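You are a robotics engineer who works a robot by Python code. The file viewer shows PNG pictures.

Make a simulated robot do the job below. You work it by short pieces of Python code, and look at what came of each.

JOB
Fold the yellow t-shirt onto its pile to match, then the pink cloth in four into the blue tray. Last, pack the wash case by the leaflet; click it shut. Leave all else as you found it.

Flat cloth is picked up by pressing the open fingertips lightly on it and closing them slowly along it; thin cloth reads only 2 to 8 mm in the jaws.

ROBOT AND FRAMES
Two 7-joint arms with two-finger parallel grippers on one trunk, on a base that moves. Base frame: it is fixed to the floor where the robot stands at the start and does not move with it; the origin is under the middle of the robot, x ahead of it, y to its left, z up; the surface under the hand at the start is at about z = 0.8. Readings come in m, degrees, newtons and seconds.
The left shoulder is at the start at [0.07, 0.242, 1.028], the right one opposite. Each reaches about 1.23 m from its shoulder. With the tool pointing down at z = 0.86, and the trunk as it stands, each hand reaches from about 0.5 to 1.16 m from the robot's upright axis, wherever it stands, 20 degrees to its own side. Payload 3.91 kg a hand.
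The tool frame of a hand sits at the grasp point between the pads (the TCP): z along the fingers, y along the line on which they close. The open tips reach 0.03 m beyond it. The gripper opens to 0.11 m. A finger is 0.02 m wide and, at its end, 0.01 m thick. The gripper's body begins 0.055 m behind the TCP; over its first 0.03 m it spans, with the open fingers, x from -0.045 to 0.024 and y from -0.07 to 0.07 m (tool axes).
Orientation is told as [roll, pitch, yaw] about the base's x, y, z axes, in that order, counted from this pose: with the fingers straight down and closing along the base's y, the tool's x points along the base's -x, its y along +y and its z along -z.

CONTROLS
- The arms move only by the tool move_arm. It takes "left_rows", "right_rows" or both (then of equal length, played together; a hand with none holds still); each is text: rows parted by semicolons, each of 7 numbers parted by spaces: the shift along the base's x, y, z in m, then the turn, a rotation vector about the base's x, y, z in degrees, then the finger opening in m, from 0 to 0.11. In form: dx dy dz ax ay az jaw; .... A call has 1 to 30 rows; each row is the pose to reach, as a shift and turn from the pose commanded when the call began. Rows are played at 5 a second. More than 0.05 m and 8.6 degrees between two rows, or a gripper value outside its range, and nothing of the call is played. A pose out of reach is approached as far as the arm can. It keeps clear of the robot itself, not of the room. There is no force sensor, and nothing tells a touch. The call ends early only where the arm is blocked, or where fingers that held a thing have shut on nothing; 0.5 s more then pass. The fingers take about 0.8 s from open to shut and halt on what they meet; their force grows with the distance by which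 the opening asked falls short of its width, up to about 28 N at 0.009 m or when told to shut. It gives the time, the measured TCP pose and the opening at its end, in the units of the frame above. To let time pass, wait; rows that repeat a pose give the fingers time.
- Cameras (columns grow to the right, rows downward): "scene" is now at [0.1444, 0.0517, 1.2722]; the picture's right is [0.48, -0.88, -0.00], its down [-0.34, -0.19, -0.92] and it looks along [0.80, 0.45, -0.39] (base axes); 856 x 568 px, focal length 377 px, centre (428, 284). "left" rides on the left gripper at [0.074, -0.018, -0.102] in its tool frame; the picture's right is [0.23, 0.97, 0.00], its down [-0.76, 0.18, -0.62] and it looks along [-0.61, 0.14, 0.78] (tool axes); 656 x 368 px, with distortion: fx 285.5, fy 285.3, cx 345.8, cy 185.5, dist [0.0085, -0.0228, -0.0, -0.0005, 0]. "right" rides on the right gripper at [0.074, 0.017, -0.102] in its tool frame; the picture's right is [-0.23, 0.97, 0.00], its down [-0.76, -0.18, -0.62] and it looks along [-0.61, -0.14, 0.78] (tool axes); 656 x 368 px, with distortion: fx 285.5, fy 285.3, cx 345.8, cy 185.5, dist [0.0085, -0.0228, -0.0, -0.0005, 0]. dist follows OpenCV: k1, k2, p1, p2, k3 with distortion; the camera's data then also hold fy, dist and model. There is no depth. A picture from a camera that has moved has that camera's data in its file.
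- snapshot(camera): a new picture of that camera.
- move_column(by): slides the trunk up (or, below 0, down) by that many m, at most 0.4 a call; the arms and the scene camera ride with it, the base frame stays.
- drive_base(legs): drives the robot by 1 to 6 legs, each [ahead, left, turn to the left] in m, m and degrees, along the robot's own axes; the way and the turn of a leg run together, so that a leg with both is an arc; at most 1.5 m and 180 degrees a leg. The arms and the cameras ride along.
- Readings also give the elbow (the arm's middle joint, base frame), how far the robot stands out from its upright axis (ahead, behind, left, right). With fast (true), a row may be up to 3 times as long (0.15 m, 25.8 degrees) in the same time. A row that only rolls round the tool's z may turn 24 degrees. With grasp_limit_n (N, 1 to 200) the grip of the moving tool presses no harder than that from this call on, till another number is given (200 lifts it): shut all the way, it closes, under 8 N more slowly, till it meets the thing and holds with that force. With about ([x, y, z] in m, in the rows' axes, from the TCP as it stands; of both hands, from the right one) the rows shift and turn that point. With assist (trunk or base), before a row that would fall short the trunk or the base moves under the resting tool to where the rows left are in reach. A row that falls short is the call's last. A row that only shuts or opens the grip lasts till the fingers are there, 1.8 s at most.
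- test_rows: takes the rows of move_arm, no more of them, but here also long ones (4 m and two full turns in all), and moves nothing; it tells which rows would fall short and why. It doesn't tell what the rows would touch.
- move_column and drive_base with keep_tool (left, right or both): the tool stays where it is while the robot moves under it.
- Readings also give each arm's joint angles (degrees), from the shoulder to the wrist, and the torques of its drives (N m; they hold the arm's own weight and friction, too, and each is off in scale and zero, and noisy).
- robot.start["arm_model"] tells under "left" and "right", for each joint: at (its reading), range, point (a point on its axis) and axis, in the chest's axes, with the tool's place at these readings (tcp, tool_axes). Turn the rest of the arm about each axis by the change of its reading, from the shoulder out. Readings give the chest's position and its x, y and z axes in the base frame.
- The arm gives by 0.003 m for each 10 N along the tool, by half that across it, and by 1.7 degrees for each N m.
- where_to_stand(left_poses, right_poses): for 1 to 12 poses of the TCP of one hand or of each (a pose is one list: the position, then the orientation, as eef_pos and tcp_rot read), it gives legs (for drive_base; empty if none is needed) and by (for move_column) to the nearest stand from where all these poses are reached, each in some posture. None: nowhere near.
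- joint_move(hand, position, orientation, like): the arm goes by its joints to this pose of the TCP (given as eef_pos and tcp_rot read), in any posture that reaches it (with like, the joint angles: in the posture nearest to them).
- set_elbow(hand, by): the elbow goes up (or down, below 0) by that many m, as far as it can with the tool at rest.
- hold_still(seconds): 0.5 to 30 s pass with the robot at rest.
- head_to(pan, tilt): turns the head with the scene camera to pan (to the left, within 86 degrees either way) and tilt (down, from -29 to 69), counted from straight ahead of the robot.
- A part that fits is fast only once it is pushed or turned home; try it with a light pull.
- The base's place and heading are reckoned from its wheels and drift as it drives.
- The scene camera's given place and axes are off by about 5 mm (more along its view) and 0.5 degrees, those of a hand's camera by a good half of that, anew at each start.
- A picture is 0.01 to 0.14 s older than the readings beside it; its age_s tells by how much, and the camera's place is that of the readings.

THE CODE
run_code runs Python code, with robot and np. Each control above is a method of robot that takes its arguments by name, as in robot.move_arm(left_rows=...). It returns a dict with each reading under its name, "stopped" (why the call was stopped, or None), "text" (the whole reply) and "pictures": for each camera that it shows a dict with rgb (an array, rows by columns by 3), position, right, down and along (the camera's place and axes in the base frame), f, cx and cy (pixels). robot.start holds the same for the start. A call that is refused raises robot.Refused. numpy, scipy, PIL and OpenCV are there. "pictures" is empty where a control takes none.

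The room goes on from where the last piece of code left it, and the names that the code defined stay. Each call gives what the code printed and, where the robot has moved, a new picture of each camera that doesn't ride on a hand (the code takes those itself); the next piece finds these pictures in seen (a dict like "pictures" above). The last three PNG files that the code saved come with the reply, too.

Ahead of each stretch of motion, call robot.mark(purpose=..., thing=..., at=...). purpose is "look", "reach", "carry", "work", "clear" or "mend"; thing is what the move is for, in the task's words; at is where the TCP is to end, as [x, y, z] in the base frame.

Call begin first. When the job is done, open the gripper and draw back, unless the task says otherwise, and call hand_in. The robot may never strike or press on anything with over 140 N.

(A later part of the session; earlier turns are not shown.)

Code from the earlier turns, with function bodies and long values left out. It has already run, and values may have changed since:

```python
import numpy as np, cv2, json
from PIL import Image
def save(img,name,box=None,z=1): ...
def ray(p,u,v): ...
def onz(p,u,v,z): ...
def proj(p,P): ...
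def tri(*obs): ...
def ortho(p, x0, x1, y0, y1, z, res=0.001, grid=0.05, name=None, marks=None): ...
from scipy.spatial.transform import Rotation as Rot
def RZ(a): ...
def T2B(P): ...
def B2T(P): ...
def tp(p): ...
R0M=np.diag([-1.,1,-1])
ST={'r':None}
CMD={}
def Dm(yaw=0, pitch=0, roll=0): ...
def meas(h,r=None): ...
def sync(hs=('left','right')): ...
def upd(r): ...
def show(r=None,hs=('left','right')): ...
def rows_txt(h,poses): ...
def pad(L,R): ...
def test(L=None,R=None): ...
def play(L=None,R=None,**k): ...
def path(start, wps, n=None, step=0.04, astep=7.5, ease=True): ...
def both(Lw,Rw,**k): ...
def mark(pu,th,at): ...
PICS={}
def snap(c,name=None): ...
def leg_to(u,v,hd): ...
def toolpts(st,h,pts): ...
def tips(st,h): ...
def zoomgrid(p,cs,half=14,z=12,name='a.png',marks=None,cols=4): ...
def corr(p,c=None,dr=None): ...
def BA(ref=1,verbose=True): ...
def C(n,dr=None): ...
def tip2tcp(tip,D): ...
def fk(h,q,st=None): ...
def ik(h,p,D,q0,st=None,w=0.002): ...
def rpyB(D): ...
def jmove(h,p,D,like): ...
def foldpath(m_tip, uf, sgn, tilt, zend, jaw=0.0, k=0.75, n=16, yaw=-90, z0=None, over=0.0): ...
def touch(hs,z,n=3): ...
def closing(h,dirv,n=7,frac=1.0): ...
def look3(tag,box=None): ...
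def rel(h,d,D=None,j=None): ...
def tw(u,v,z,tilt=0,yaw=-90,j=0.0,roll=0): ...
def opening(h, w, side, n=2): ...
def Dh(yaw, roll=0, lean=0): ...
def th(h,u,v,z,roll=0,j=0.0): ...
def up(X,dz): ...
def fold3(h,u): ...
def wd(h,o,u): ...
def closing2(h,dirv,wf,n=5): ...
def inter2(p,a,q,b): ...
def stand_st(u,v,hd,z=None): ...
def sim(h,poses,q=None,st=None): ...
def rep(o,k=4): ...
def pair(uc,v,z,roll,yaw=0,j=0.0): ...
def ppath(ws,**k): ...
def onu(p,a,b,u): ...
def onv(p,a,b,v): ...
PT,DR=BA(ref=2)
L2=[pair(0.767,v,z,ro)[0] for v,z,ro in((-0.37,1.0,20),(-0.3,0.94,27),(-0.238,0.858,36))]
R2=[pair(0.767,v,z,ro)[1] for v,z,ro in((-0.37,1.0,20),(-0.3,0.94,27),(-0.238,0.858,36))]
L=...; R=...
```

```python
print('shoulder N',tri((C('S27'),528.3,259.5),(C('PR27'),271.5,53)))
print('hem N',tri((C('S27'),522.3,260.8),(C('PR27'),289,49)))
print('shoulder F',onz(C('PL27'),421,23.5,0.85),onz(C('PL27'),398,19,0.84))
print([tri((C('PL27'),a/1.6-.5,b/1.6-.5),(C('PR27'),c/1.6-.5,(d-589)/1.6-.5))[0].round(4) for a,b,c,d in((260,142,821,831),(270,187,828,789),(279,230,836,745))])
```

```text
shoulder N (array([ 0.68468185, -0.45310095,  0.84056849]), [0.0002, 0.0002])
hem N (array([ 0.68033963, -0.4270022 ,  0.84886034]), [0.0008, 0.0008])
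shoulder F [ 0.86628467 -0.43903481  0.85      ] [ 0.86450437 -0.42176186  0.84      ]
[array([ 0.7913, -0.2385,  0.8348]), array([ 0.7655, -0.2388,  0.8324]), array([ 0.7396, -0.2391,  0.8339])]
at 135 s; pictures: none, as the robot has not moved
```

```python
L,R=ppath([(0.766,-0.280,0.953,27),(0.766,-0.246,0.910,32),(0.766,-0.229,0.866,36)],n=11)
if test(L,R): play(L,R)
show(); look3('28'); save(PICS['S28']['rgb'],'b.png',(380,160,560,320),6)
a=ortho(C('PL28'),0.64,0.90,-0.47,-0.15,0.852,res=0.0005,grid=0.02); b=ortho(C('PR28'),0.64,0.90,-0.47,-0.15,0.852,res=0.0005,grid=0.02)
Image.fromarray(np.hstack([a,b])).save('c.png')
```

```text
test: every row is in reach
t 138.7 stopped None base [-0.0015, 0.2162, -18.1] chest [0.0108, 0.2107, 1.229]
left p [ 0.8375 -0.2141  0.89  ] err mm [-1.6 -2.7 -0.2] rpy [ 35.6  -3.4 177.5] dang 0.5 jaw 0.0065
   q [91.1, 25.6, -111.1, 82.3, 108.5, -35.4, -109.0] tq [80.33, -0.57, 22.37, -1.34, 0.21, 0.63, -0.18] elbow [0.737 0.361 1.226]
right p [ 0.6929 -0.2155  0.889 ] err mm [-0.1 -4.1 -1.2] rpy [-36.1  -3.3   2.4] dang 0.1 jaw 0.0068
   q [102.5, 20.0, -126.0, 102.4, -109.9, 84.4, -121.5] tq [48.03, 0.94, 13.05, -2.42, -0.36, 0.34, -0.04] elbow [ 0.373 -0.401  1.321]
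at 139 s; pictures: scene, a.png, b.png, c.png
```

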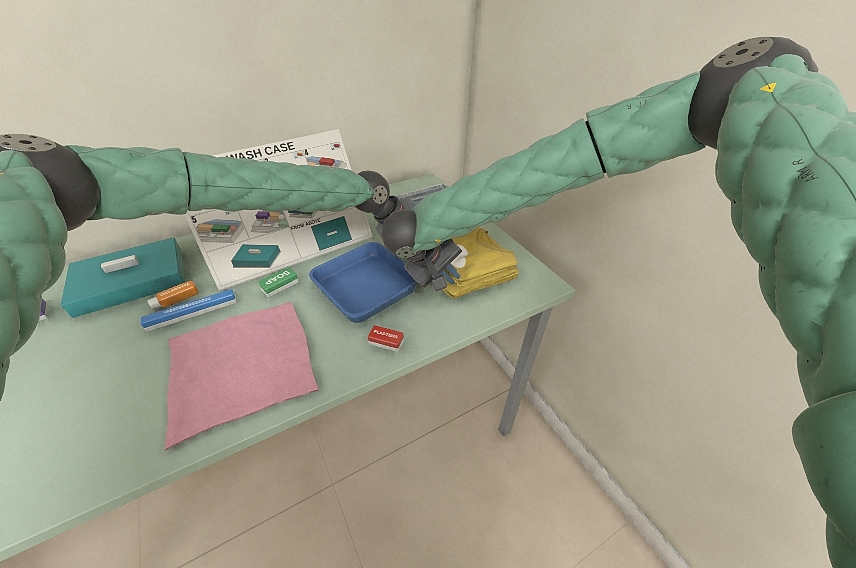

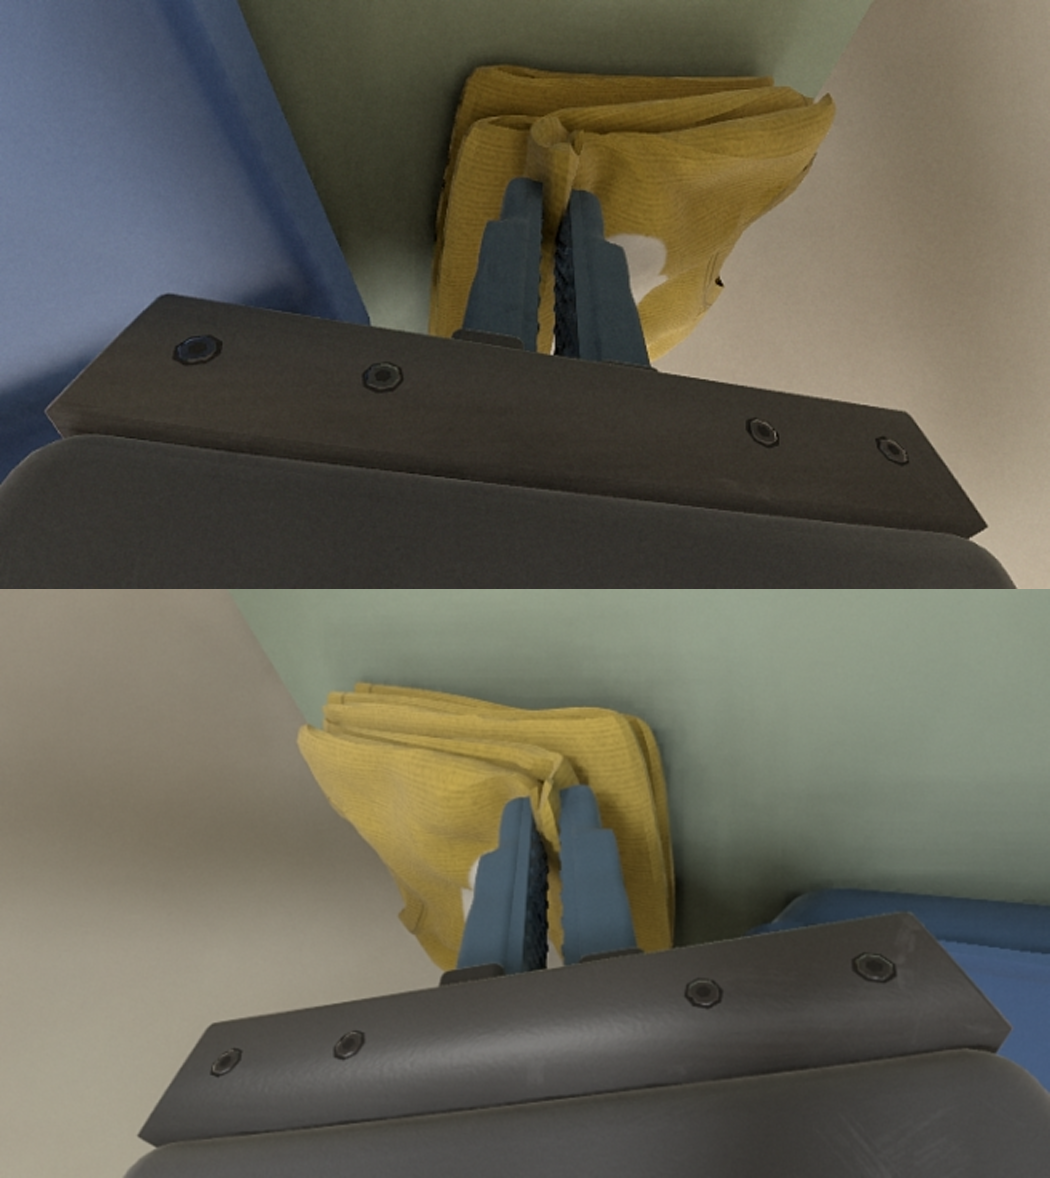

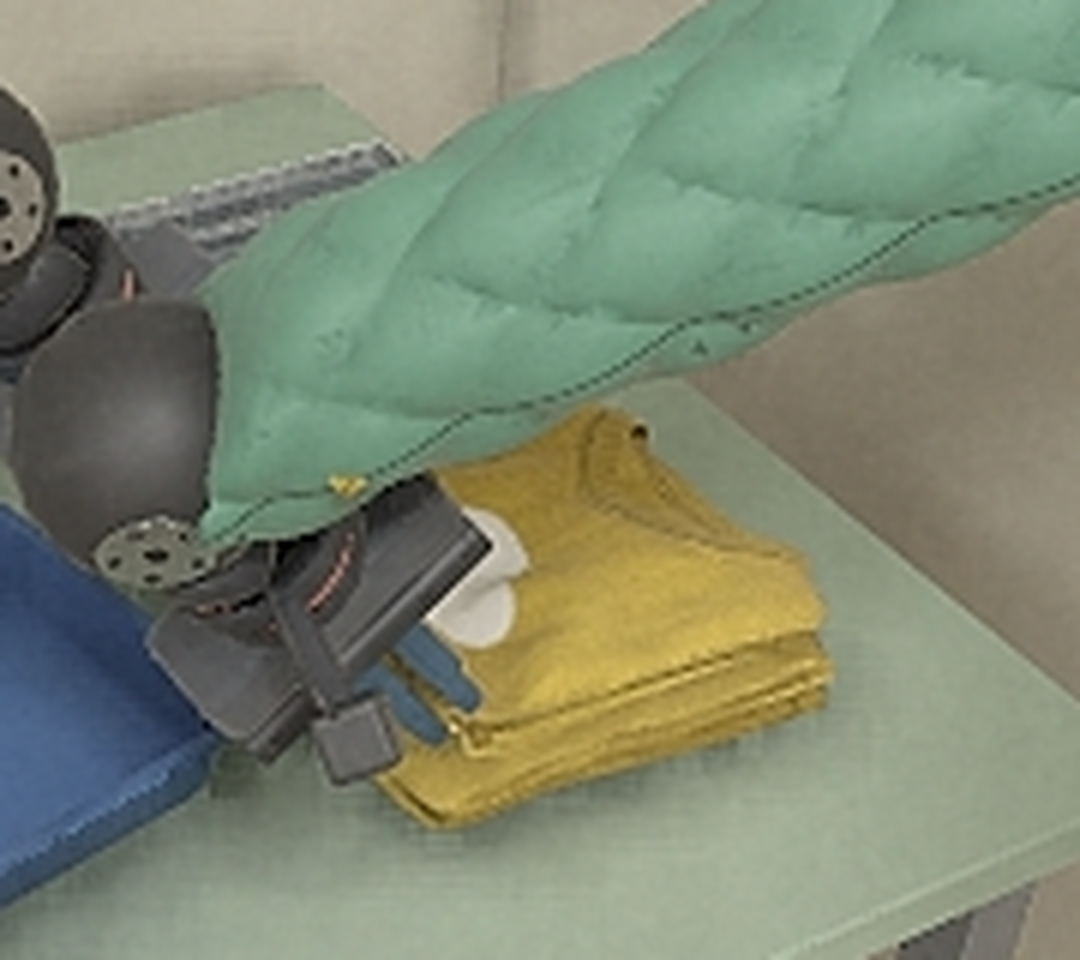

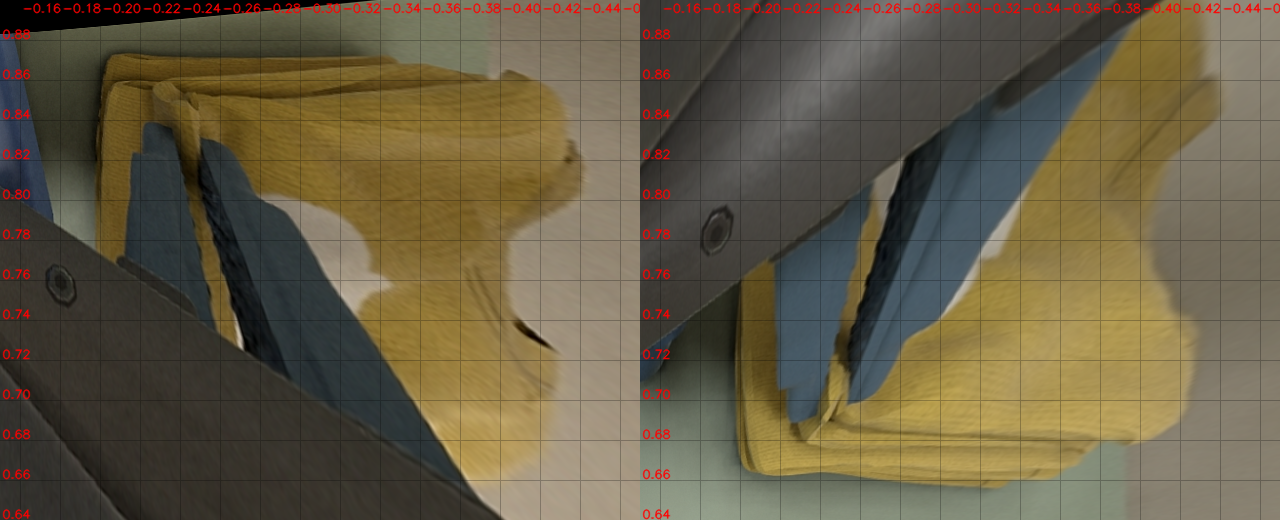

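```python
print('shoulder N',tri((C('S28'),517,263.3),(C('PR28'),186.3,90)))
print('hem N',tri((C('S28'),516,266.8),(C('PR28'),201,86)))
print('pile corner N',tri((C('S28'),518.3,273),(C('PR28'),205,66)))
print('pile left corner',onz(C('S25'),452.5,297,0.815),onz(C('S28'),380+440/6-.5,160+826/6-.5,0.815))
print(toolpts(ST['r'],'left',[[0,0,0.03]]),toolpts(ST['r'],'right',[[0,0,0.03]]))
```

```text
shoulder N (array([ 0.68262963, -0.41047908,  0.8504212 ]), [0.0021, 0.0021])
hem N (array([ 0.6864992 , -0.41371414,  0.83523897]), [0.0023, 0.0023])
pile corner N (array([ 0.6747085 , -0.41487155,  0.82212051]), [0.0016, 0.0016])
pile left corner [ 0.68360729 -0.22517014  0.815     ] [ 0.68307924 -0.2259198   0.815     ]
[[ 0.83527557 -0.23152262  0.86564991]] [[ 0.69498597 -0.23307525  0.8648005 ]]
at 139 s; pictures: none, as the robot has not moved
```

```python
L,R=ppath([(0.765,-0.226,0.856,38)],n=2)
def opn(h,pose,w,side,n=3):
    p,D,j=pose; y=(D.as_matrix()@R0M)[:,1]; j0=meas(h)[2]
    return [(p-side*y*(w-j0)/2*(i/n),D,j0+(w-j0)*i/n) for i in range(1,n+1)]
Lo=opn('left',L[-1],0.04,-1); Ro=opn('right',R[-1],0.04,1)
P=pair(0.765,-0.10,0.935,12,0,0.04)
Lw=path(Lo[-1],[(Lo[-1][0]+[0,0.035,0.020],Lo[-1][1],0.04),P[0]],n=7); Rw=path(Ro[-1],[(Ro[-1][0]+[0,0.035,0.020],Ro[-1][1],0.04),P[1]],n=7)
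if test(L+Lo+Lw,R+Ro+Rw):
    play(L,R); mark('clear','yellow t-shirt',Rw[-1][0]); play(Lo+Lw,Ro+Rw)
show(); look3('29'); save(PICS['S29']['rgb'],'b.png',(400,200,540,320),8)
ortho(C('S29'),0.62,0.92,-0.47,-0.15,0.85,res=0.0004,grid=0.02,name='c.png');
```

```text
test: every row is in reach
t 142.5 stopped None base [-0.0015, 0.2163, -18.1] chest [0.0106, 0.2115, 1.2317]
left p [ 0.8363 -0.0953  0.9647] err mm [-1.8 -1.5  0.4] rpy [ 11.9  -3.8 179.4] dang 0.3 jaw 0.0403
   q [104.0, 29.8, -118.6, 90.3, 108.9, -57.5, -101.8] tq [76.6, -4.22, 21.29, -4.11, 0.38, 0.06, 0.04] elbow [0.73  0.406 1.333]
right p [ 0.6919 -0.0971  0.9637] err mm [ 0.  -3.3 -0.6] rpy [-11.9  -4.2   1. ] dang 0.4 jaw 0.0399
   q [101.5, 22.4, -112.0, 105.9, -95.4, 77.7, -123.1] tq [47.55, 0.53, 15.61, -1.76, -0.12, -0.2, 0.33] elbow [ 0.36  -0.415  1.321]
at 143 s; pictures: scene, a.png, b.png, c.png
```

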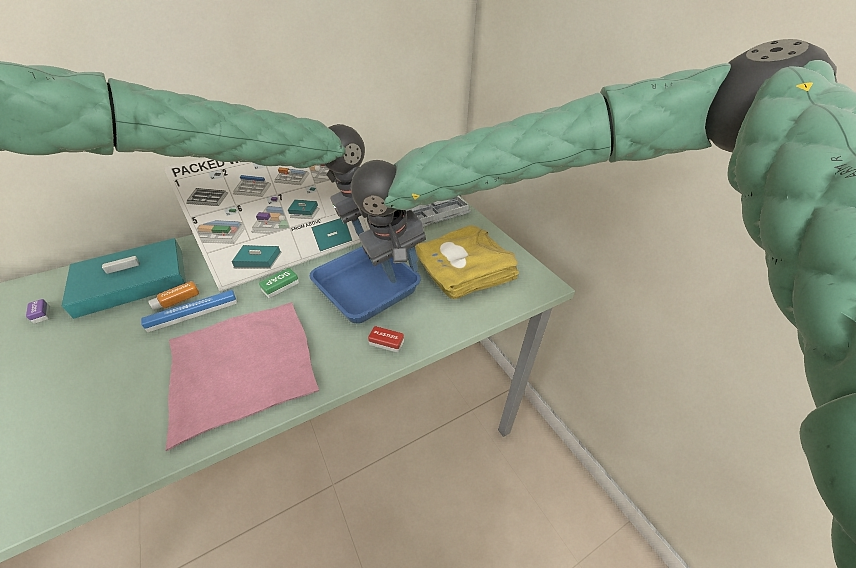

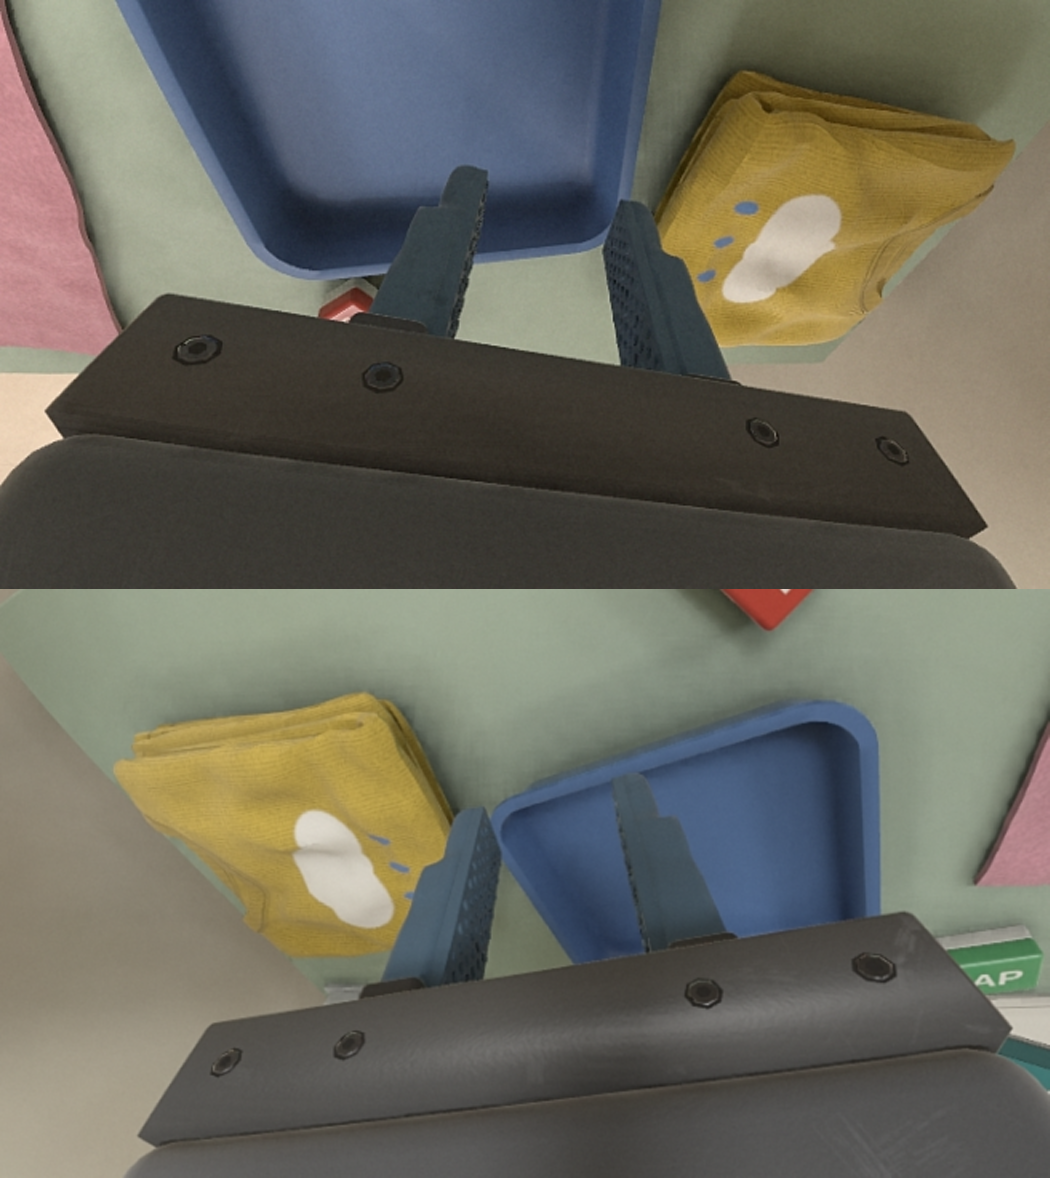

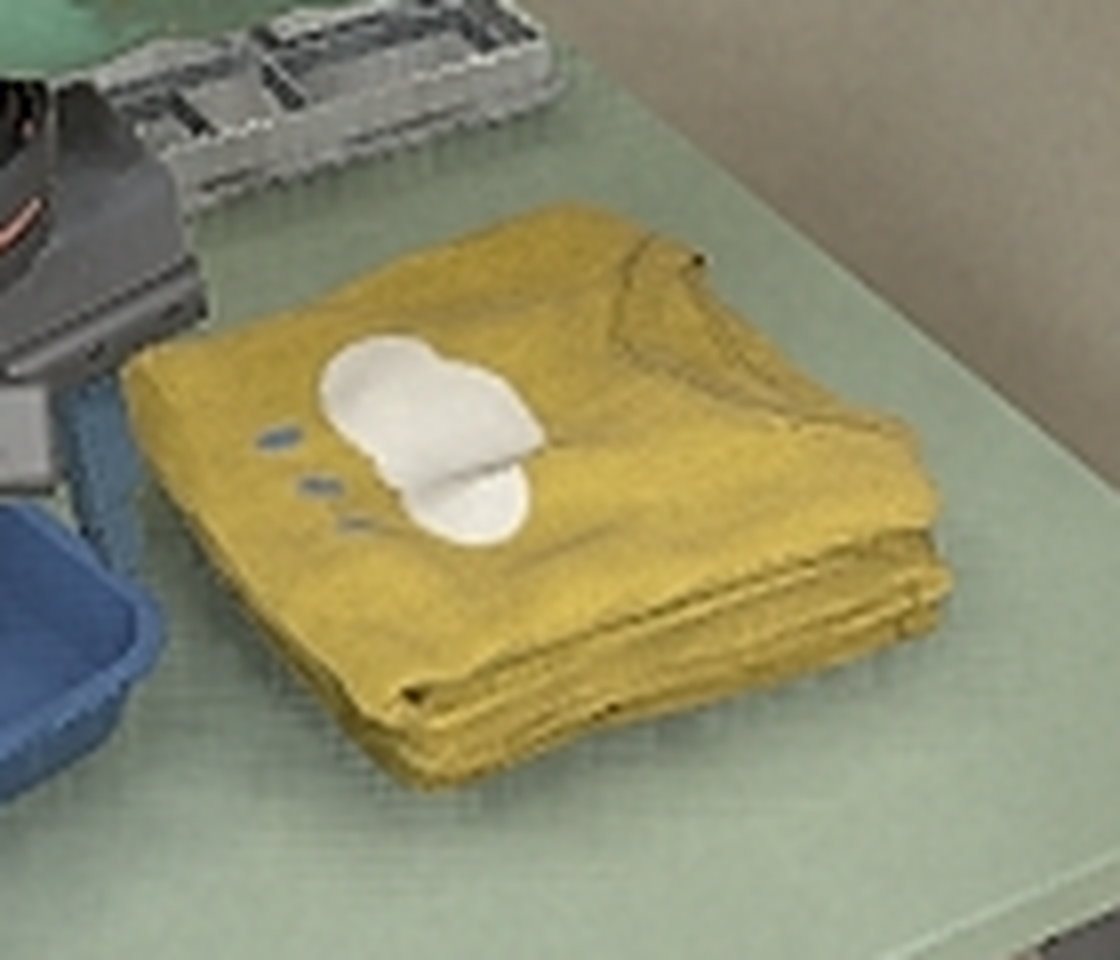

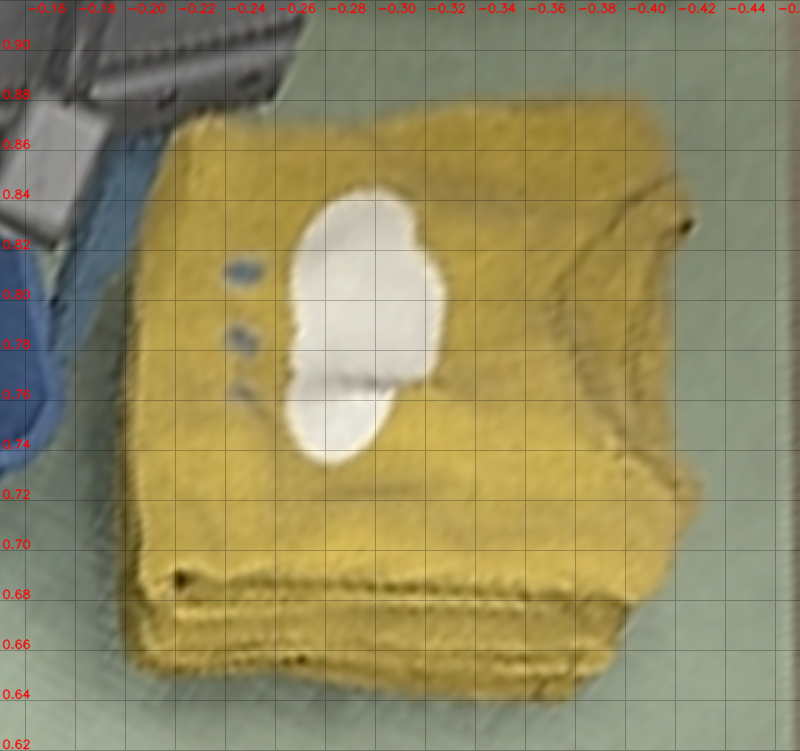

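```python
def h16(a,b): return (a/1.6-.5,(b if b<589 else b-589)/1.6-.5)
for l,r_,s_ in(((746,208),(410,896),(280,438)),((724,243),(399,867),(320,487)),((706,276),(379,839),(352,524))):
    print(tri((C('PL29'),*h16(*l)),(C('PR29'),*h16(*r_)),(C('S29'),400+s_[0]/8-.5,200+s_[1]/8-.5)))
print(tri((C('PL29'),*h16(835,246)),(C('S29'),400+545/8-.5,200+443/8-.5)))
a=ortho(C('S29'),0.66,0.98,-0.21,0.09,0.842,res=0.0005,grid=0.02); b=ortho(C('PR25'),0.66,0.98,-0.21,0.09,0.842,res=0.0005,grid=0.02)
c=ortho(C('PL29'),0.66,0.98,-0.21,0.09,0.842,res=0.0005,grid=0.02); d=ortho(C('PR',DR[0]),0.66,0.98,-0.21,0.09,0.842,res=0.0005,grid=0.02)
Image.fromarray(np.vstack([np.hstack([a,b]),np.hstack([c,d])])).save('a.png')
ortho(C('S29'),0.56,0.98,0.06,0.44,0.805,res=0.0005,grid=0.02,name='b.png');
```

```text
(array([ 0.79978016, -0.24198249,  0.86000622]), [0.0015, 0.0023, 0.0011])
(array([ 0.7744759 , -0.24060225,  0.85887862]), [0.0003, 0.0002, 0.0002])
(array([ 0.74991202, -0.23874459,  0.862303  ]), [0.0005, 0.0015, 0.0013])
(array([ 0.77499214, -0.32815636,  0.84965678]), [0.0054, 0.0054])
at 143 s; pictures: a.png, b.png
```

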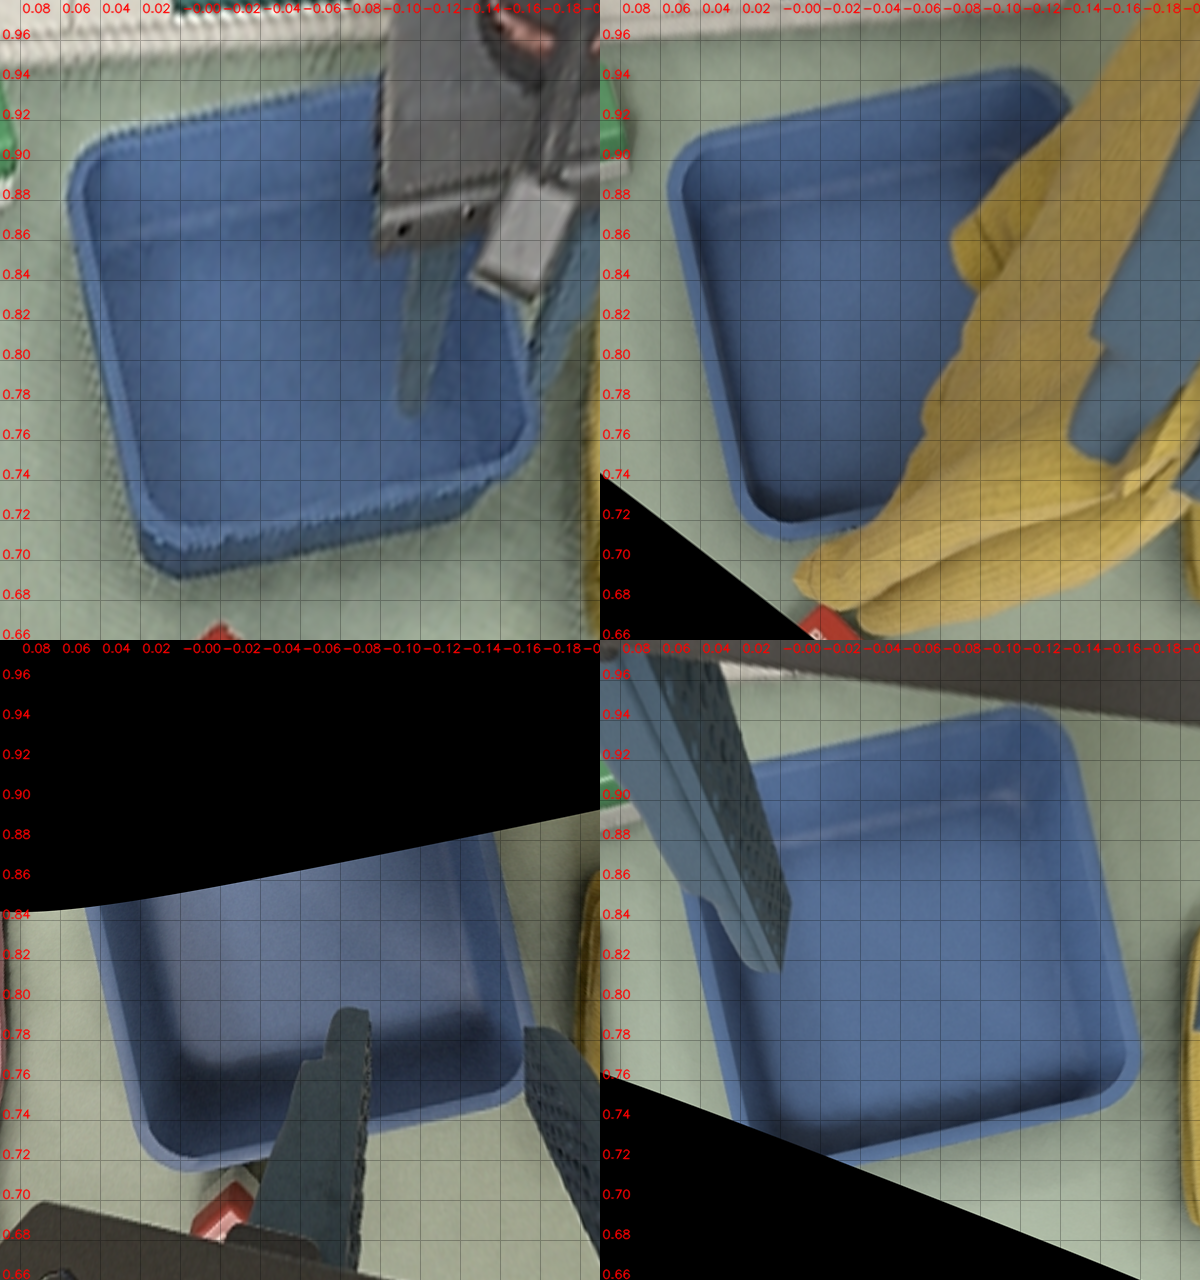

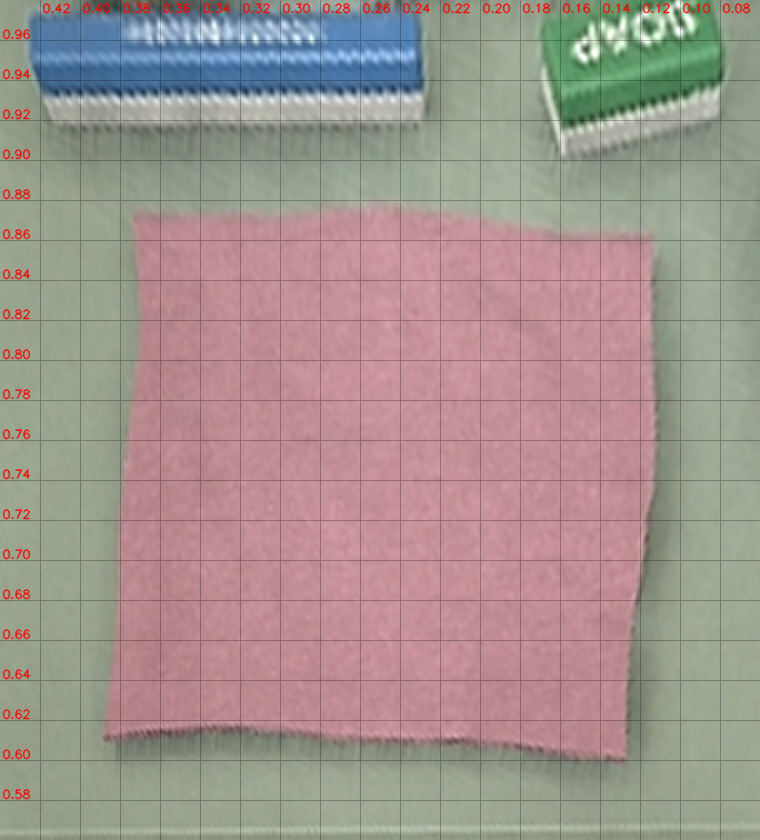

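```python
YP=-92.3; DP=Dm(YP); w=0.046
gL=np.array([0.7415,0.355]); gR=np.array([0.733,0.135])
L=path(CMD['left'],[([0.825,0.11,0.965],Dm(-158),w),([0.76,0.31,0.92],Dm(-104),w),([*gL,0.868],DP,w)],n=17)
R=path(CMD['right'],[([0.69,-0.035,0.96],Dm(-20),w),([0.718,0.095,0.92],Dm(-78),w),([*gR,0.868],DP,w)],n=17)
L,R=pad(L,R)
def side(u,z,tilt,j=0.0):
    D=Rot.from_euler('z',-2.3,degrees=True)*Dm(-90,tilt)
    return [(tip2tcp([g[0]+u,g[1]-0.04*u,z],D),D,j) for g in(gL,gR)]
X=[side(0,0.803,0),side(-0.04,0.95,5),side(-0.08,0.93,10),side(0.0,0.87,25),side(0.05,0.82,34)]
mark('reach','pink cloth',[*gR,0.833])
if test(L+[x[0] for x in X],R+[x[1] for x in X]): play(L,R)
show(); look3('30')
a=ortho(C('PL30'),0.58,0.90,0.10,0.42,0.805,res=0.0005,grid=0.02); b=ortho(C('PR30'),0.58,0.90,-0.05,0.27,0.805,res=0.0005,grid=0.02)
Image.fromarray(np.hstack([a,b])).save('c.png')
```

```text
test: every row is in reach
t 147.3 stopped None base [-0.0015, 0.2162, -18.1] chest [0.0092, 0.2173, 1.2306]
left p [0.7406 0.3526 0.8681] err mm [-0.9 -2.4  0.1] rpy [ -0.1  -0.1 -92.2] dang 0.2 jaw 0.046
   q [101.0, 75.9, -122.9, 123.3, 79.2, -69.9, -17.5] tq [36.29, -10.55, 19.5, 2.94, 0.61, 0.2, -0.11] elbow [0.57  0.793 1.243]
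right p [0.7328 0.1317 0.867 ] err mm [-0.2 -3.3 -1. ] rpy [ -0.2  -0.2 -92. ] dang 0.4 jaw 0.046
   q [91.1, 3.1, -109.4, 92.1, -90.0, 70.6, -25.3] tq [48.57, 1.75, 15.57, -0.09, 0.1, -0.35, -0.35] elbow [ 0.473 -0.269  1.23 ]
at 147 s; pictures: scene, a.png, c.png
```

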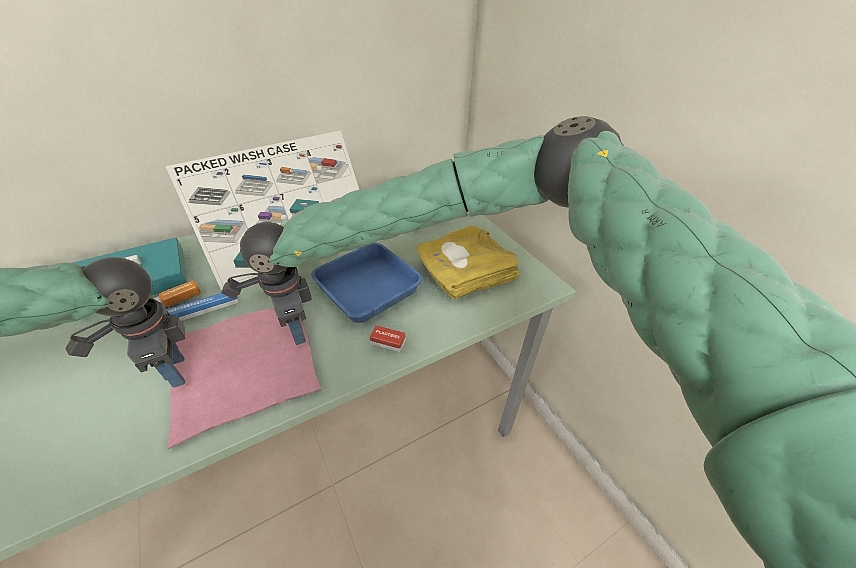

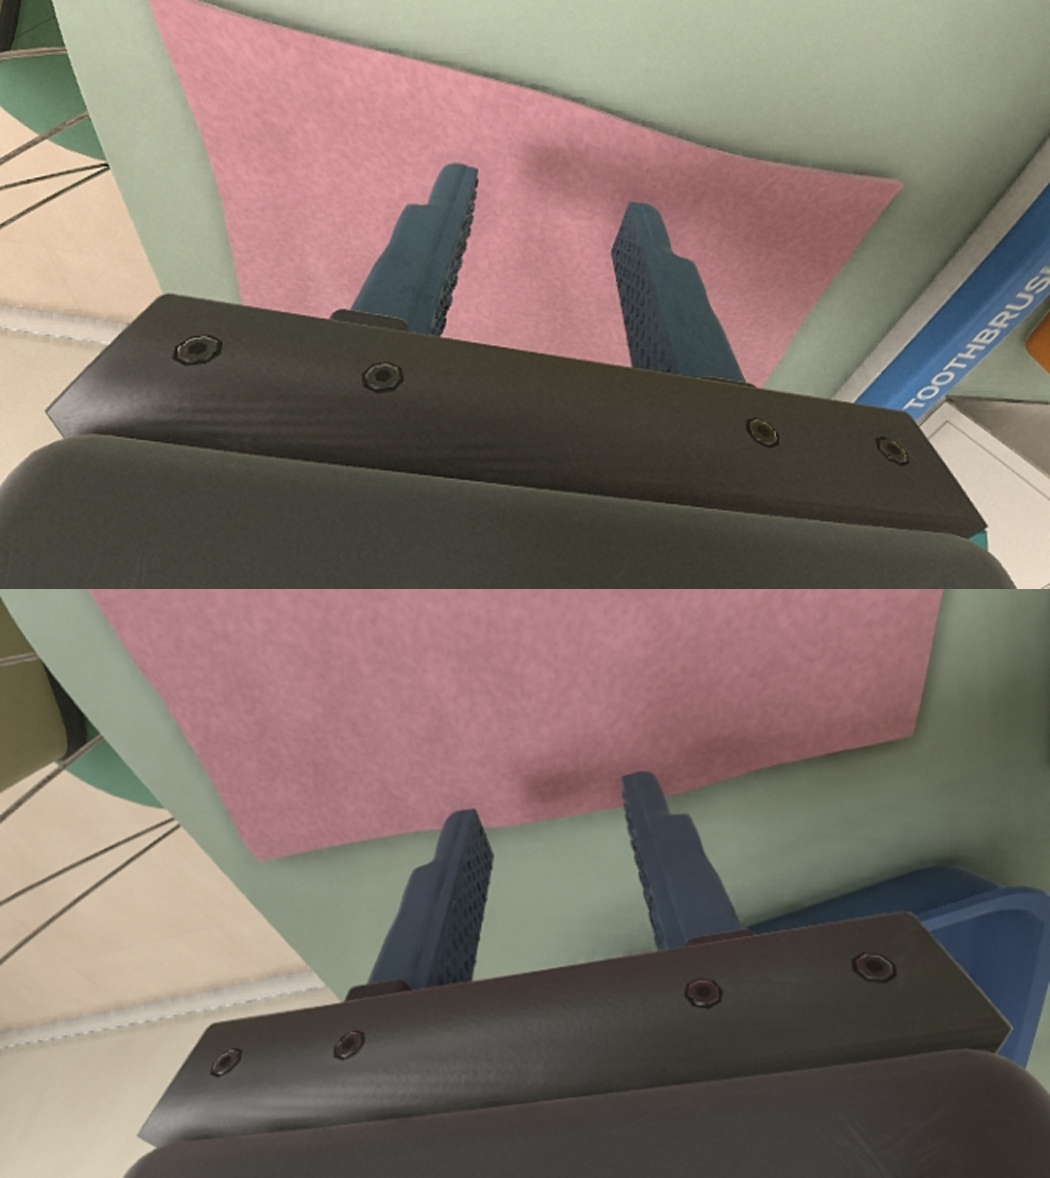

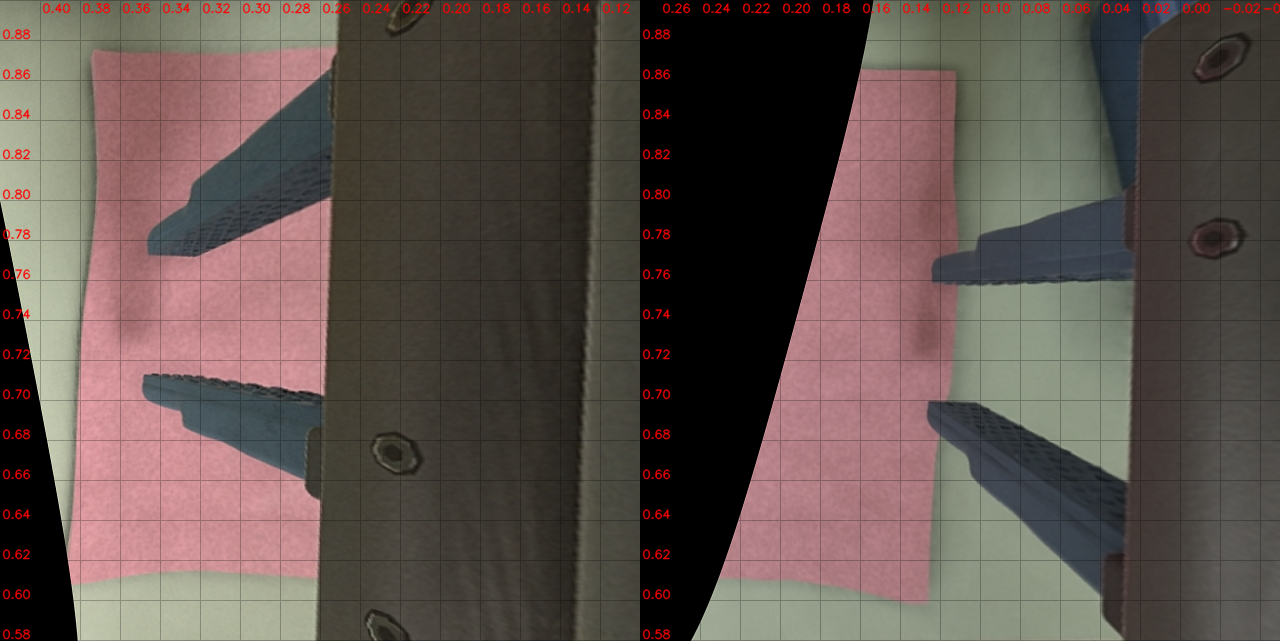

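```python
sync()
gL=np.array([0.7425,0.357]); gR=np.array([0.733,0.134])
L,R=both([([*gL,0.843],DP,w)],[([*gR,0.843],DP,w)],n=2)
L+=path(L[-1],[([*gL,0.8325],DP,w)],n=3,ease=False); R+=path(R[-1],[([*gR,0.8325],DP,w)],n=3,ease=False)
play(L,R); show(); look3('31')
```

```text
t 148.7 stopped None base [-0.0015, 0.2162, -18.1] chest [0.0086, 0.2172, 1.2366]
left p [0.7421 0.3568 0.834 ] err mm [-0.4 -0.2  1.5] rpy [ -0.1  -0.1 -92.2] dang 0.2 jaw 0.046
   q [97.9, 74.7, -124.4, 121.3, 76.7, -66.0, -17.2] tq [32.52, -8.3, 16.7, 3.87, 0.36, -0.06, 0.12] elbow [0.578 0.785 1.24 ]
right p [0.7324 0.1343 0.834 ] err mm [-0.6  0.3  1.5] rpy [  0.4   0.  -92.5] dang 0.4 jaw 0.046
   q [88.9, 2.3, -111.2, 90.6, -92.4, 68.3, -24.4] tq [47.18, 1.06, 14.51, -0.24, 0.05, -0.07, -0.02] elbow [ 0.475 -0.263  1.213]
at 149 s; pictures: scene, a.png
```

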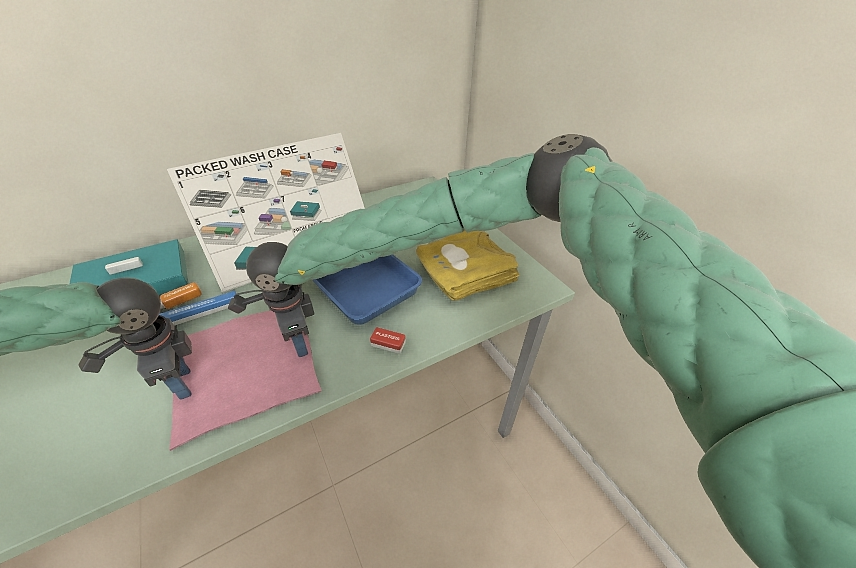

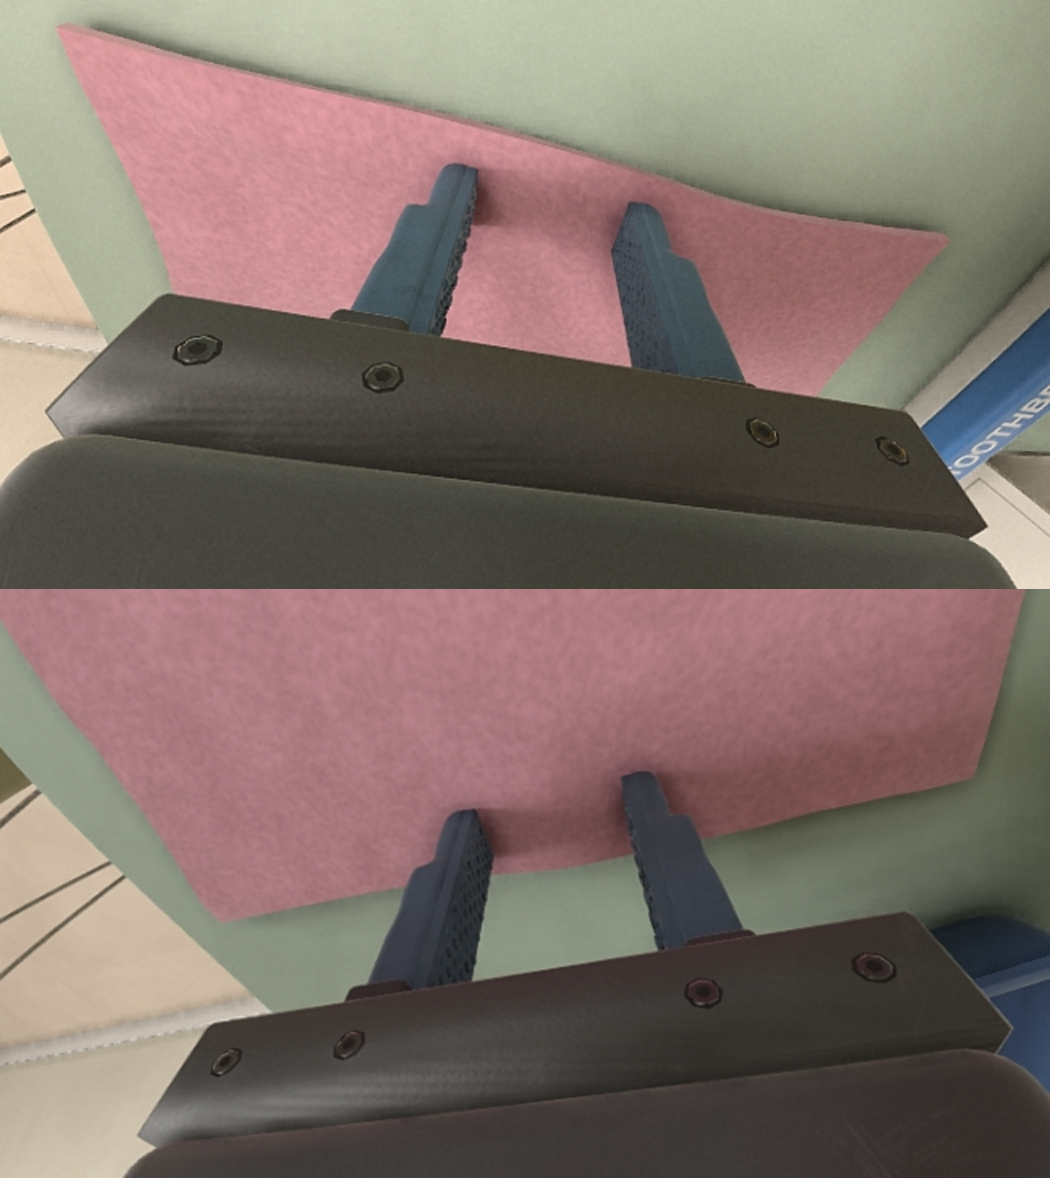

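```python
mark('work','pink cloth, pinch middle line',CMD['right'][0])
def shut(h,js): 
    p,D,_=CMD[h]; return [(p,D,j) for j in js]
js=[0.035,0.024,0.013,0.0]
play(shut('left',js),shut('right',js)); show(); look3('32')
```

```text
t 151.1 stopped None base [-0.0015, 0.2162, -18.1] chest [0.0086, 0.2171, 1.2364]
left p [0.7427 0.3565 0.834 ] err mm [ 0.2 -0.5  1.5] rpy [ -0.3   0.1 -92.2] dang 0.3 jaw 0.0046
   q [97.8, 74.6, -124.2, 121.2, 77.0, -66.3, -17.4] tq [34.27, -5.37, 16.05, 3.69, 0.28, -0.29, 0.03] elbow [0.579 0.784 1.24 ]
right p [0.7336 0.1342 0.8338] err mm [0.6 0.2 1.3] rpy [  0.    0.  -92.8] dang 0.5 jaw 0.0046
   q [88.8, 2.2, -111.1, 90.3, -92.0, 68.6, -24.6] tq [47.02, -0.08, 9.92, 0.68, 0.0, -0.2, -0.04] elbow [ 0.476 -0.262  1.212]
at 151 s; pictures: scene, a.png
```

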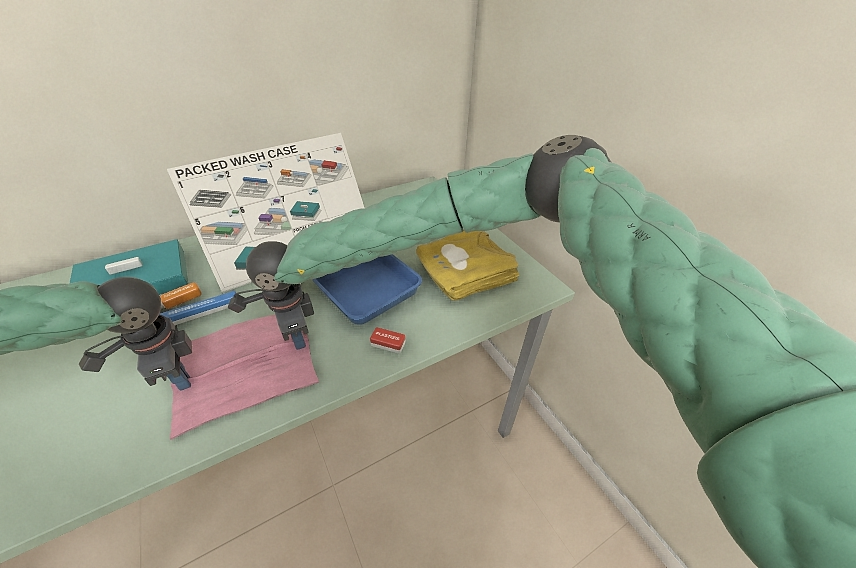

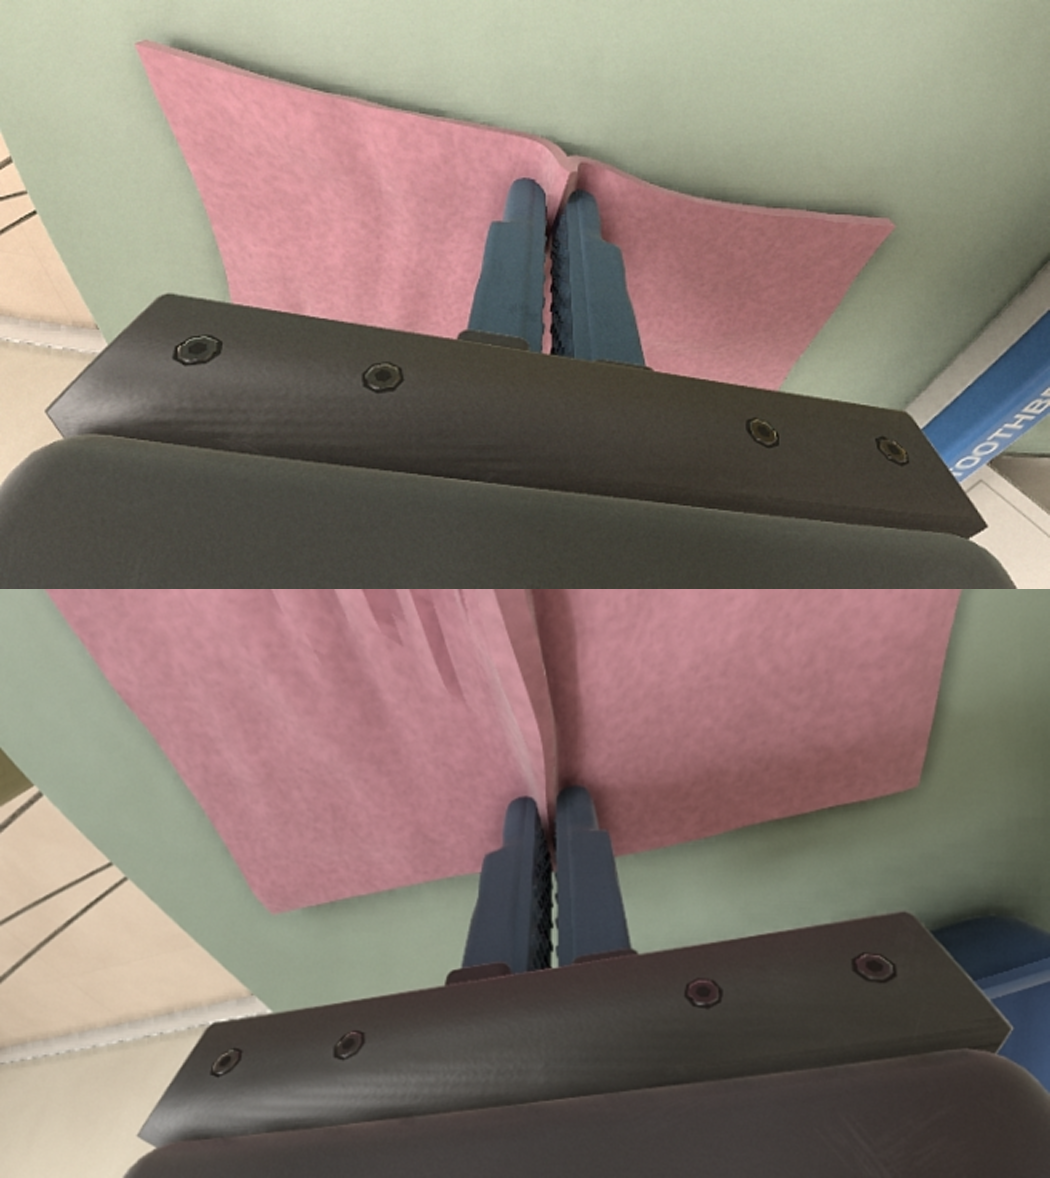

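```python
def spath(ws,**k):
    P=[side(*w_) for w_ in ws]; return both([p[0] for p in P],[p[1] for p in P],**k)
gL=np.array([0.7425,0.358]); gR=np.array([0.733,0.133])
L,R=spath([(-0.005,0.87,0),(-0.04,0.922,2),(-0.09,0.93,5)],n=10)
mark('work','pink cloth, fold in half',side(0.05,0.815,34)[1][0])
if test(L,R): play(L,R)
show(); look3('33'); save(PICS['S33']['rgb'],'b.png',(120,260,370,460),5)
```

```text
test: every row is in reach
t 153.6 stopped None base [-0.0015, 0.2163, -18.1] chest [0.0079, 0.217, 1.2324]
left p [0.6545 0.3608 0.9603] err mm [-0.6 -0.7  0.4] rpy [ -5.    0.2 -92.3] dang 0.2 jaw 0.0046
   q [107.4, 82.5, -119.1, 134.5, 87.6, -81.4, -14.8] tq [27.08, -15.89, 16.74, 3.96, 0.7, -0.52, 0.18] elbow [0.524 0.831 1.247]
right p [0.6452 0.1372 0.9604] err mm [-0.4  0.7  0.5] rpy [ -4.3   0.1 -92.4] dang 0.7 jaw 0.0046
   q [97.2, 7.5, -105.5, 105.2, -83.0, 75.1, -18.4] tq [45.4, 1.89, 12.83, -2.44, -0.18, 0.21, -0.08] elbow [ 0.451 -0.304  1.291]
at 155 s; pictures: scene, a.png, b.png
```

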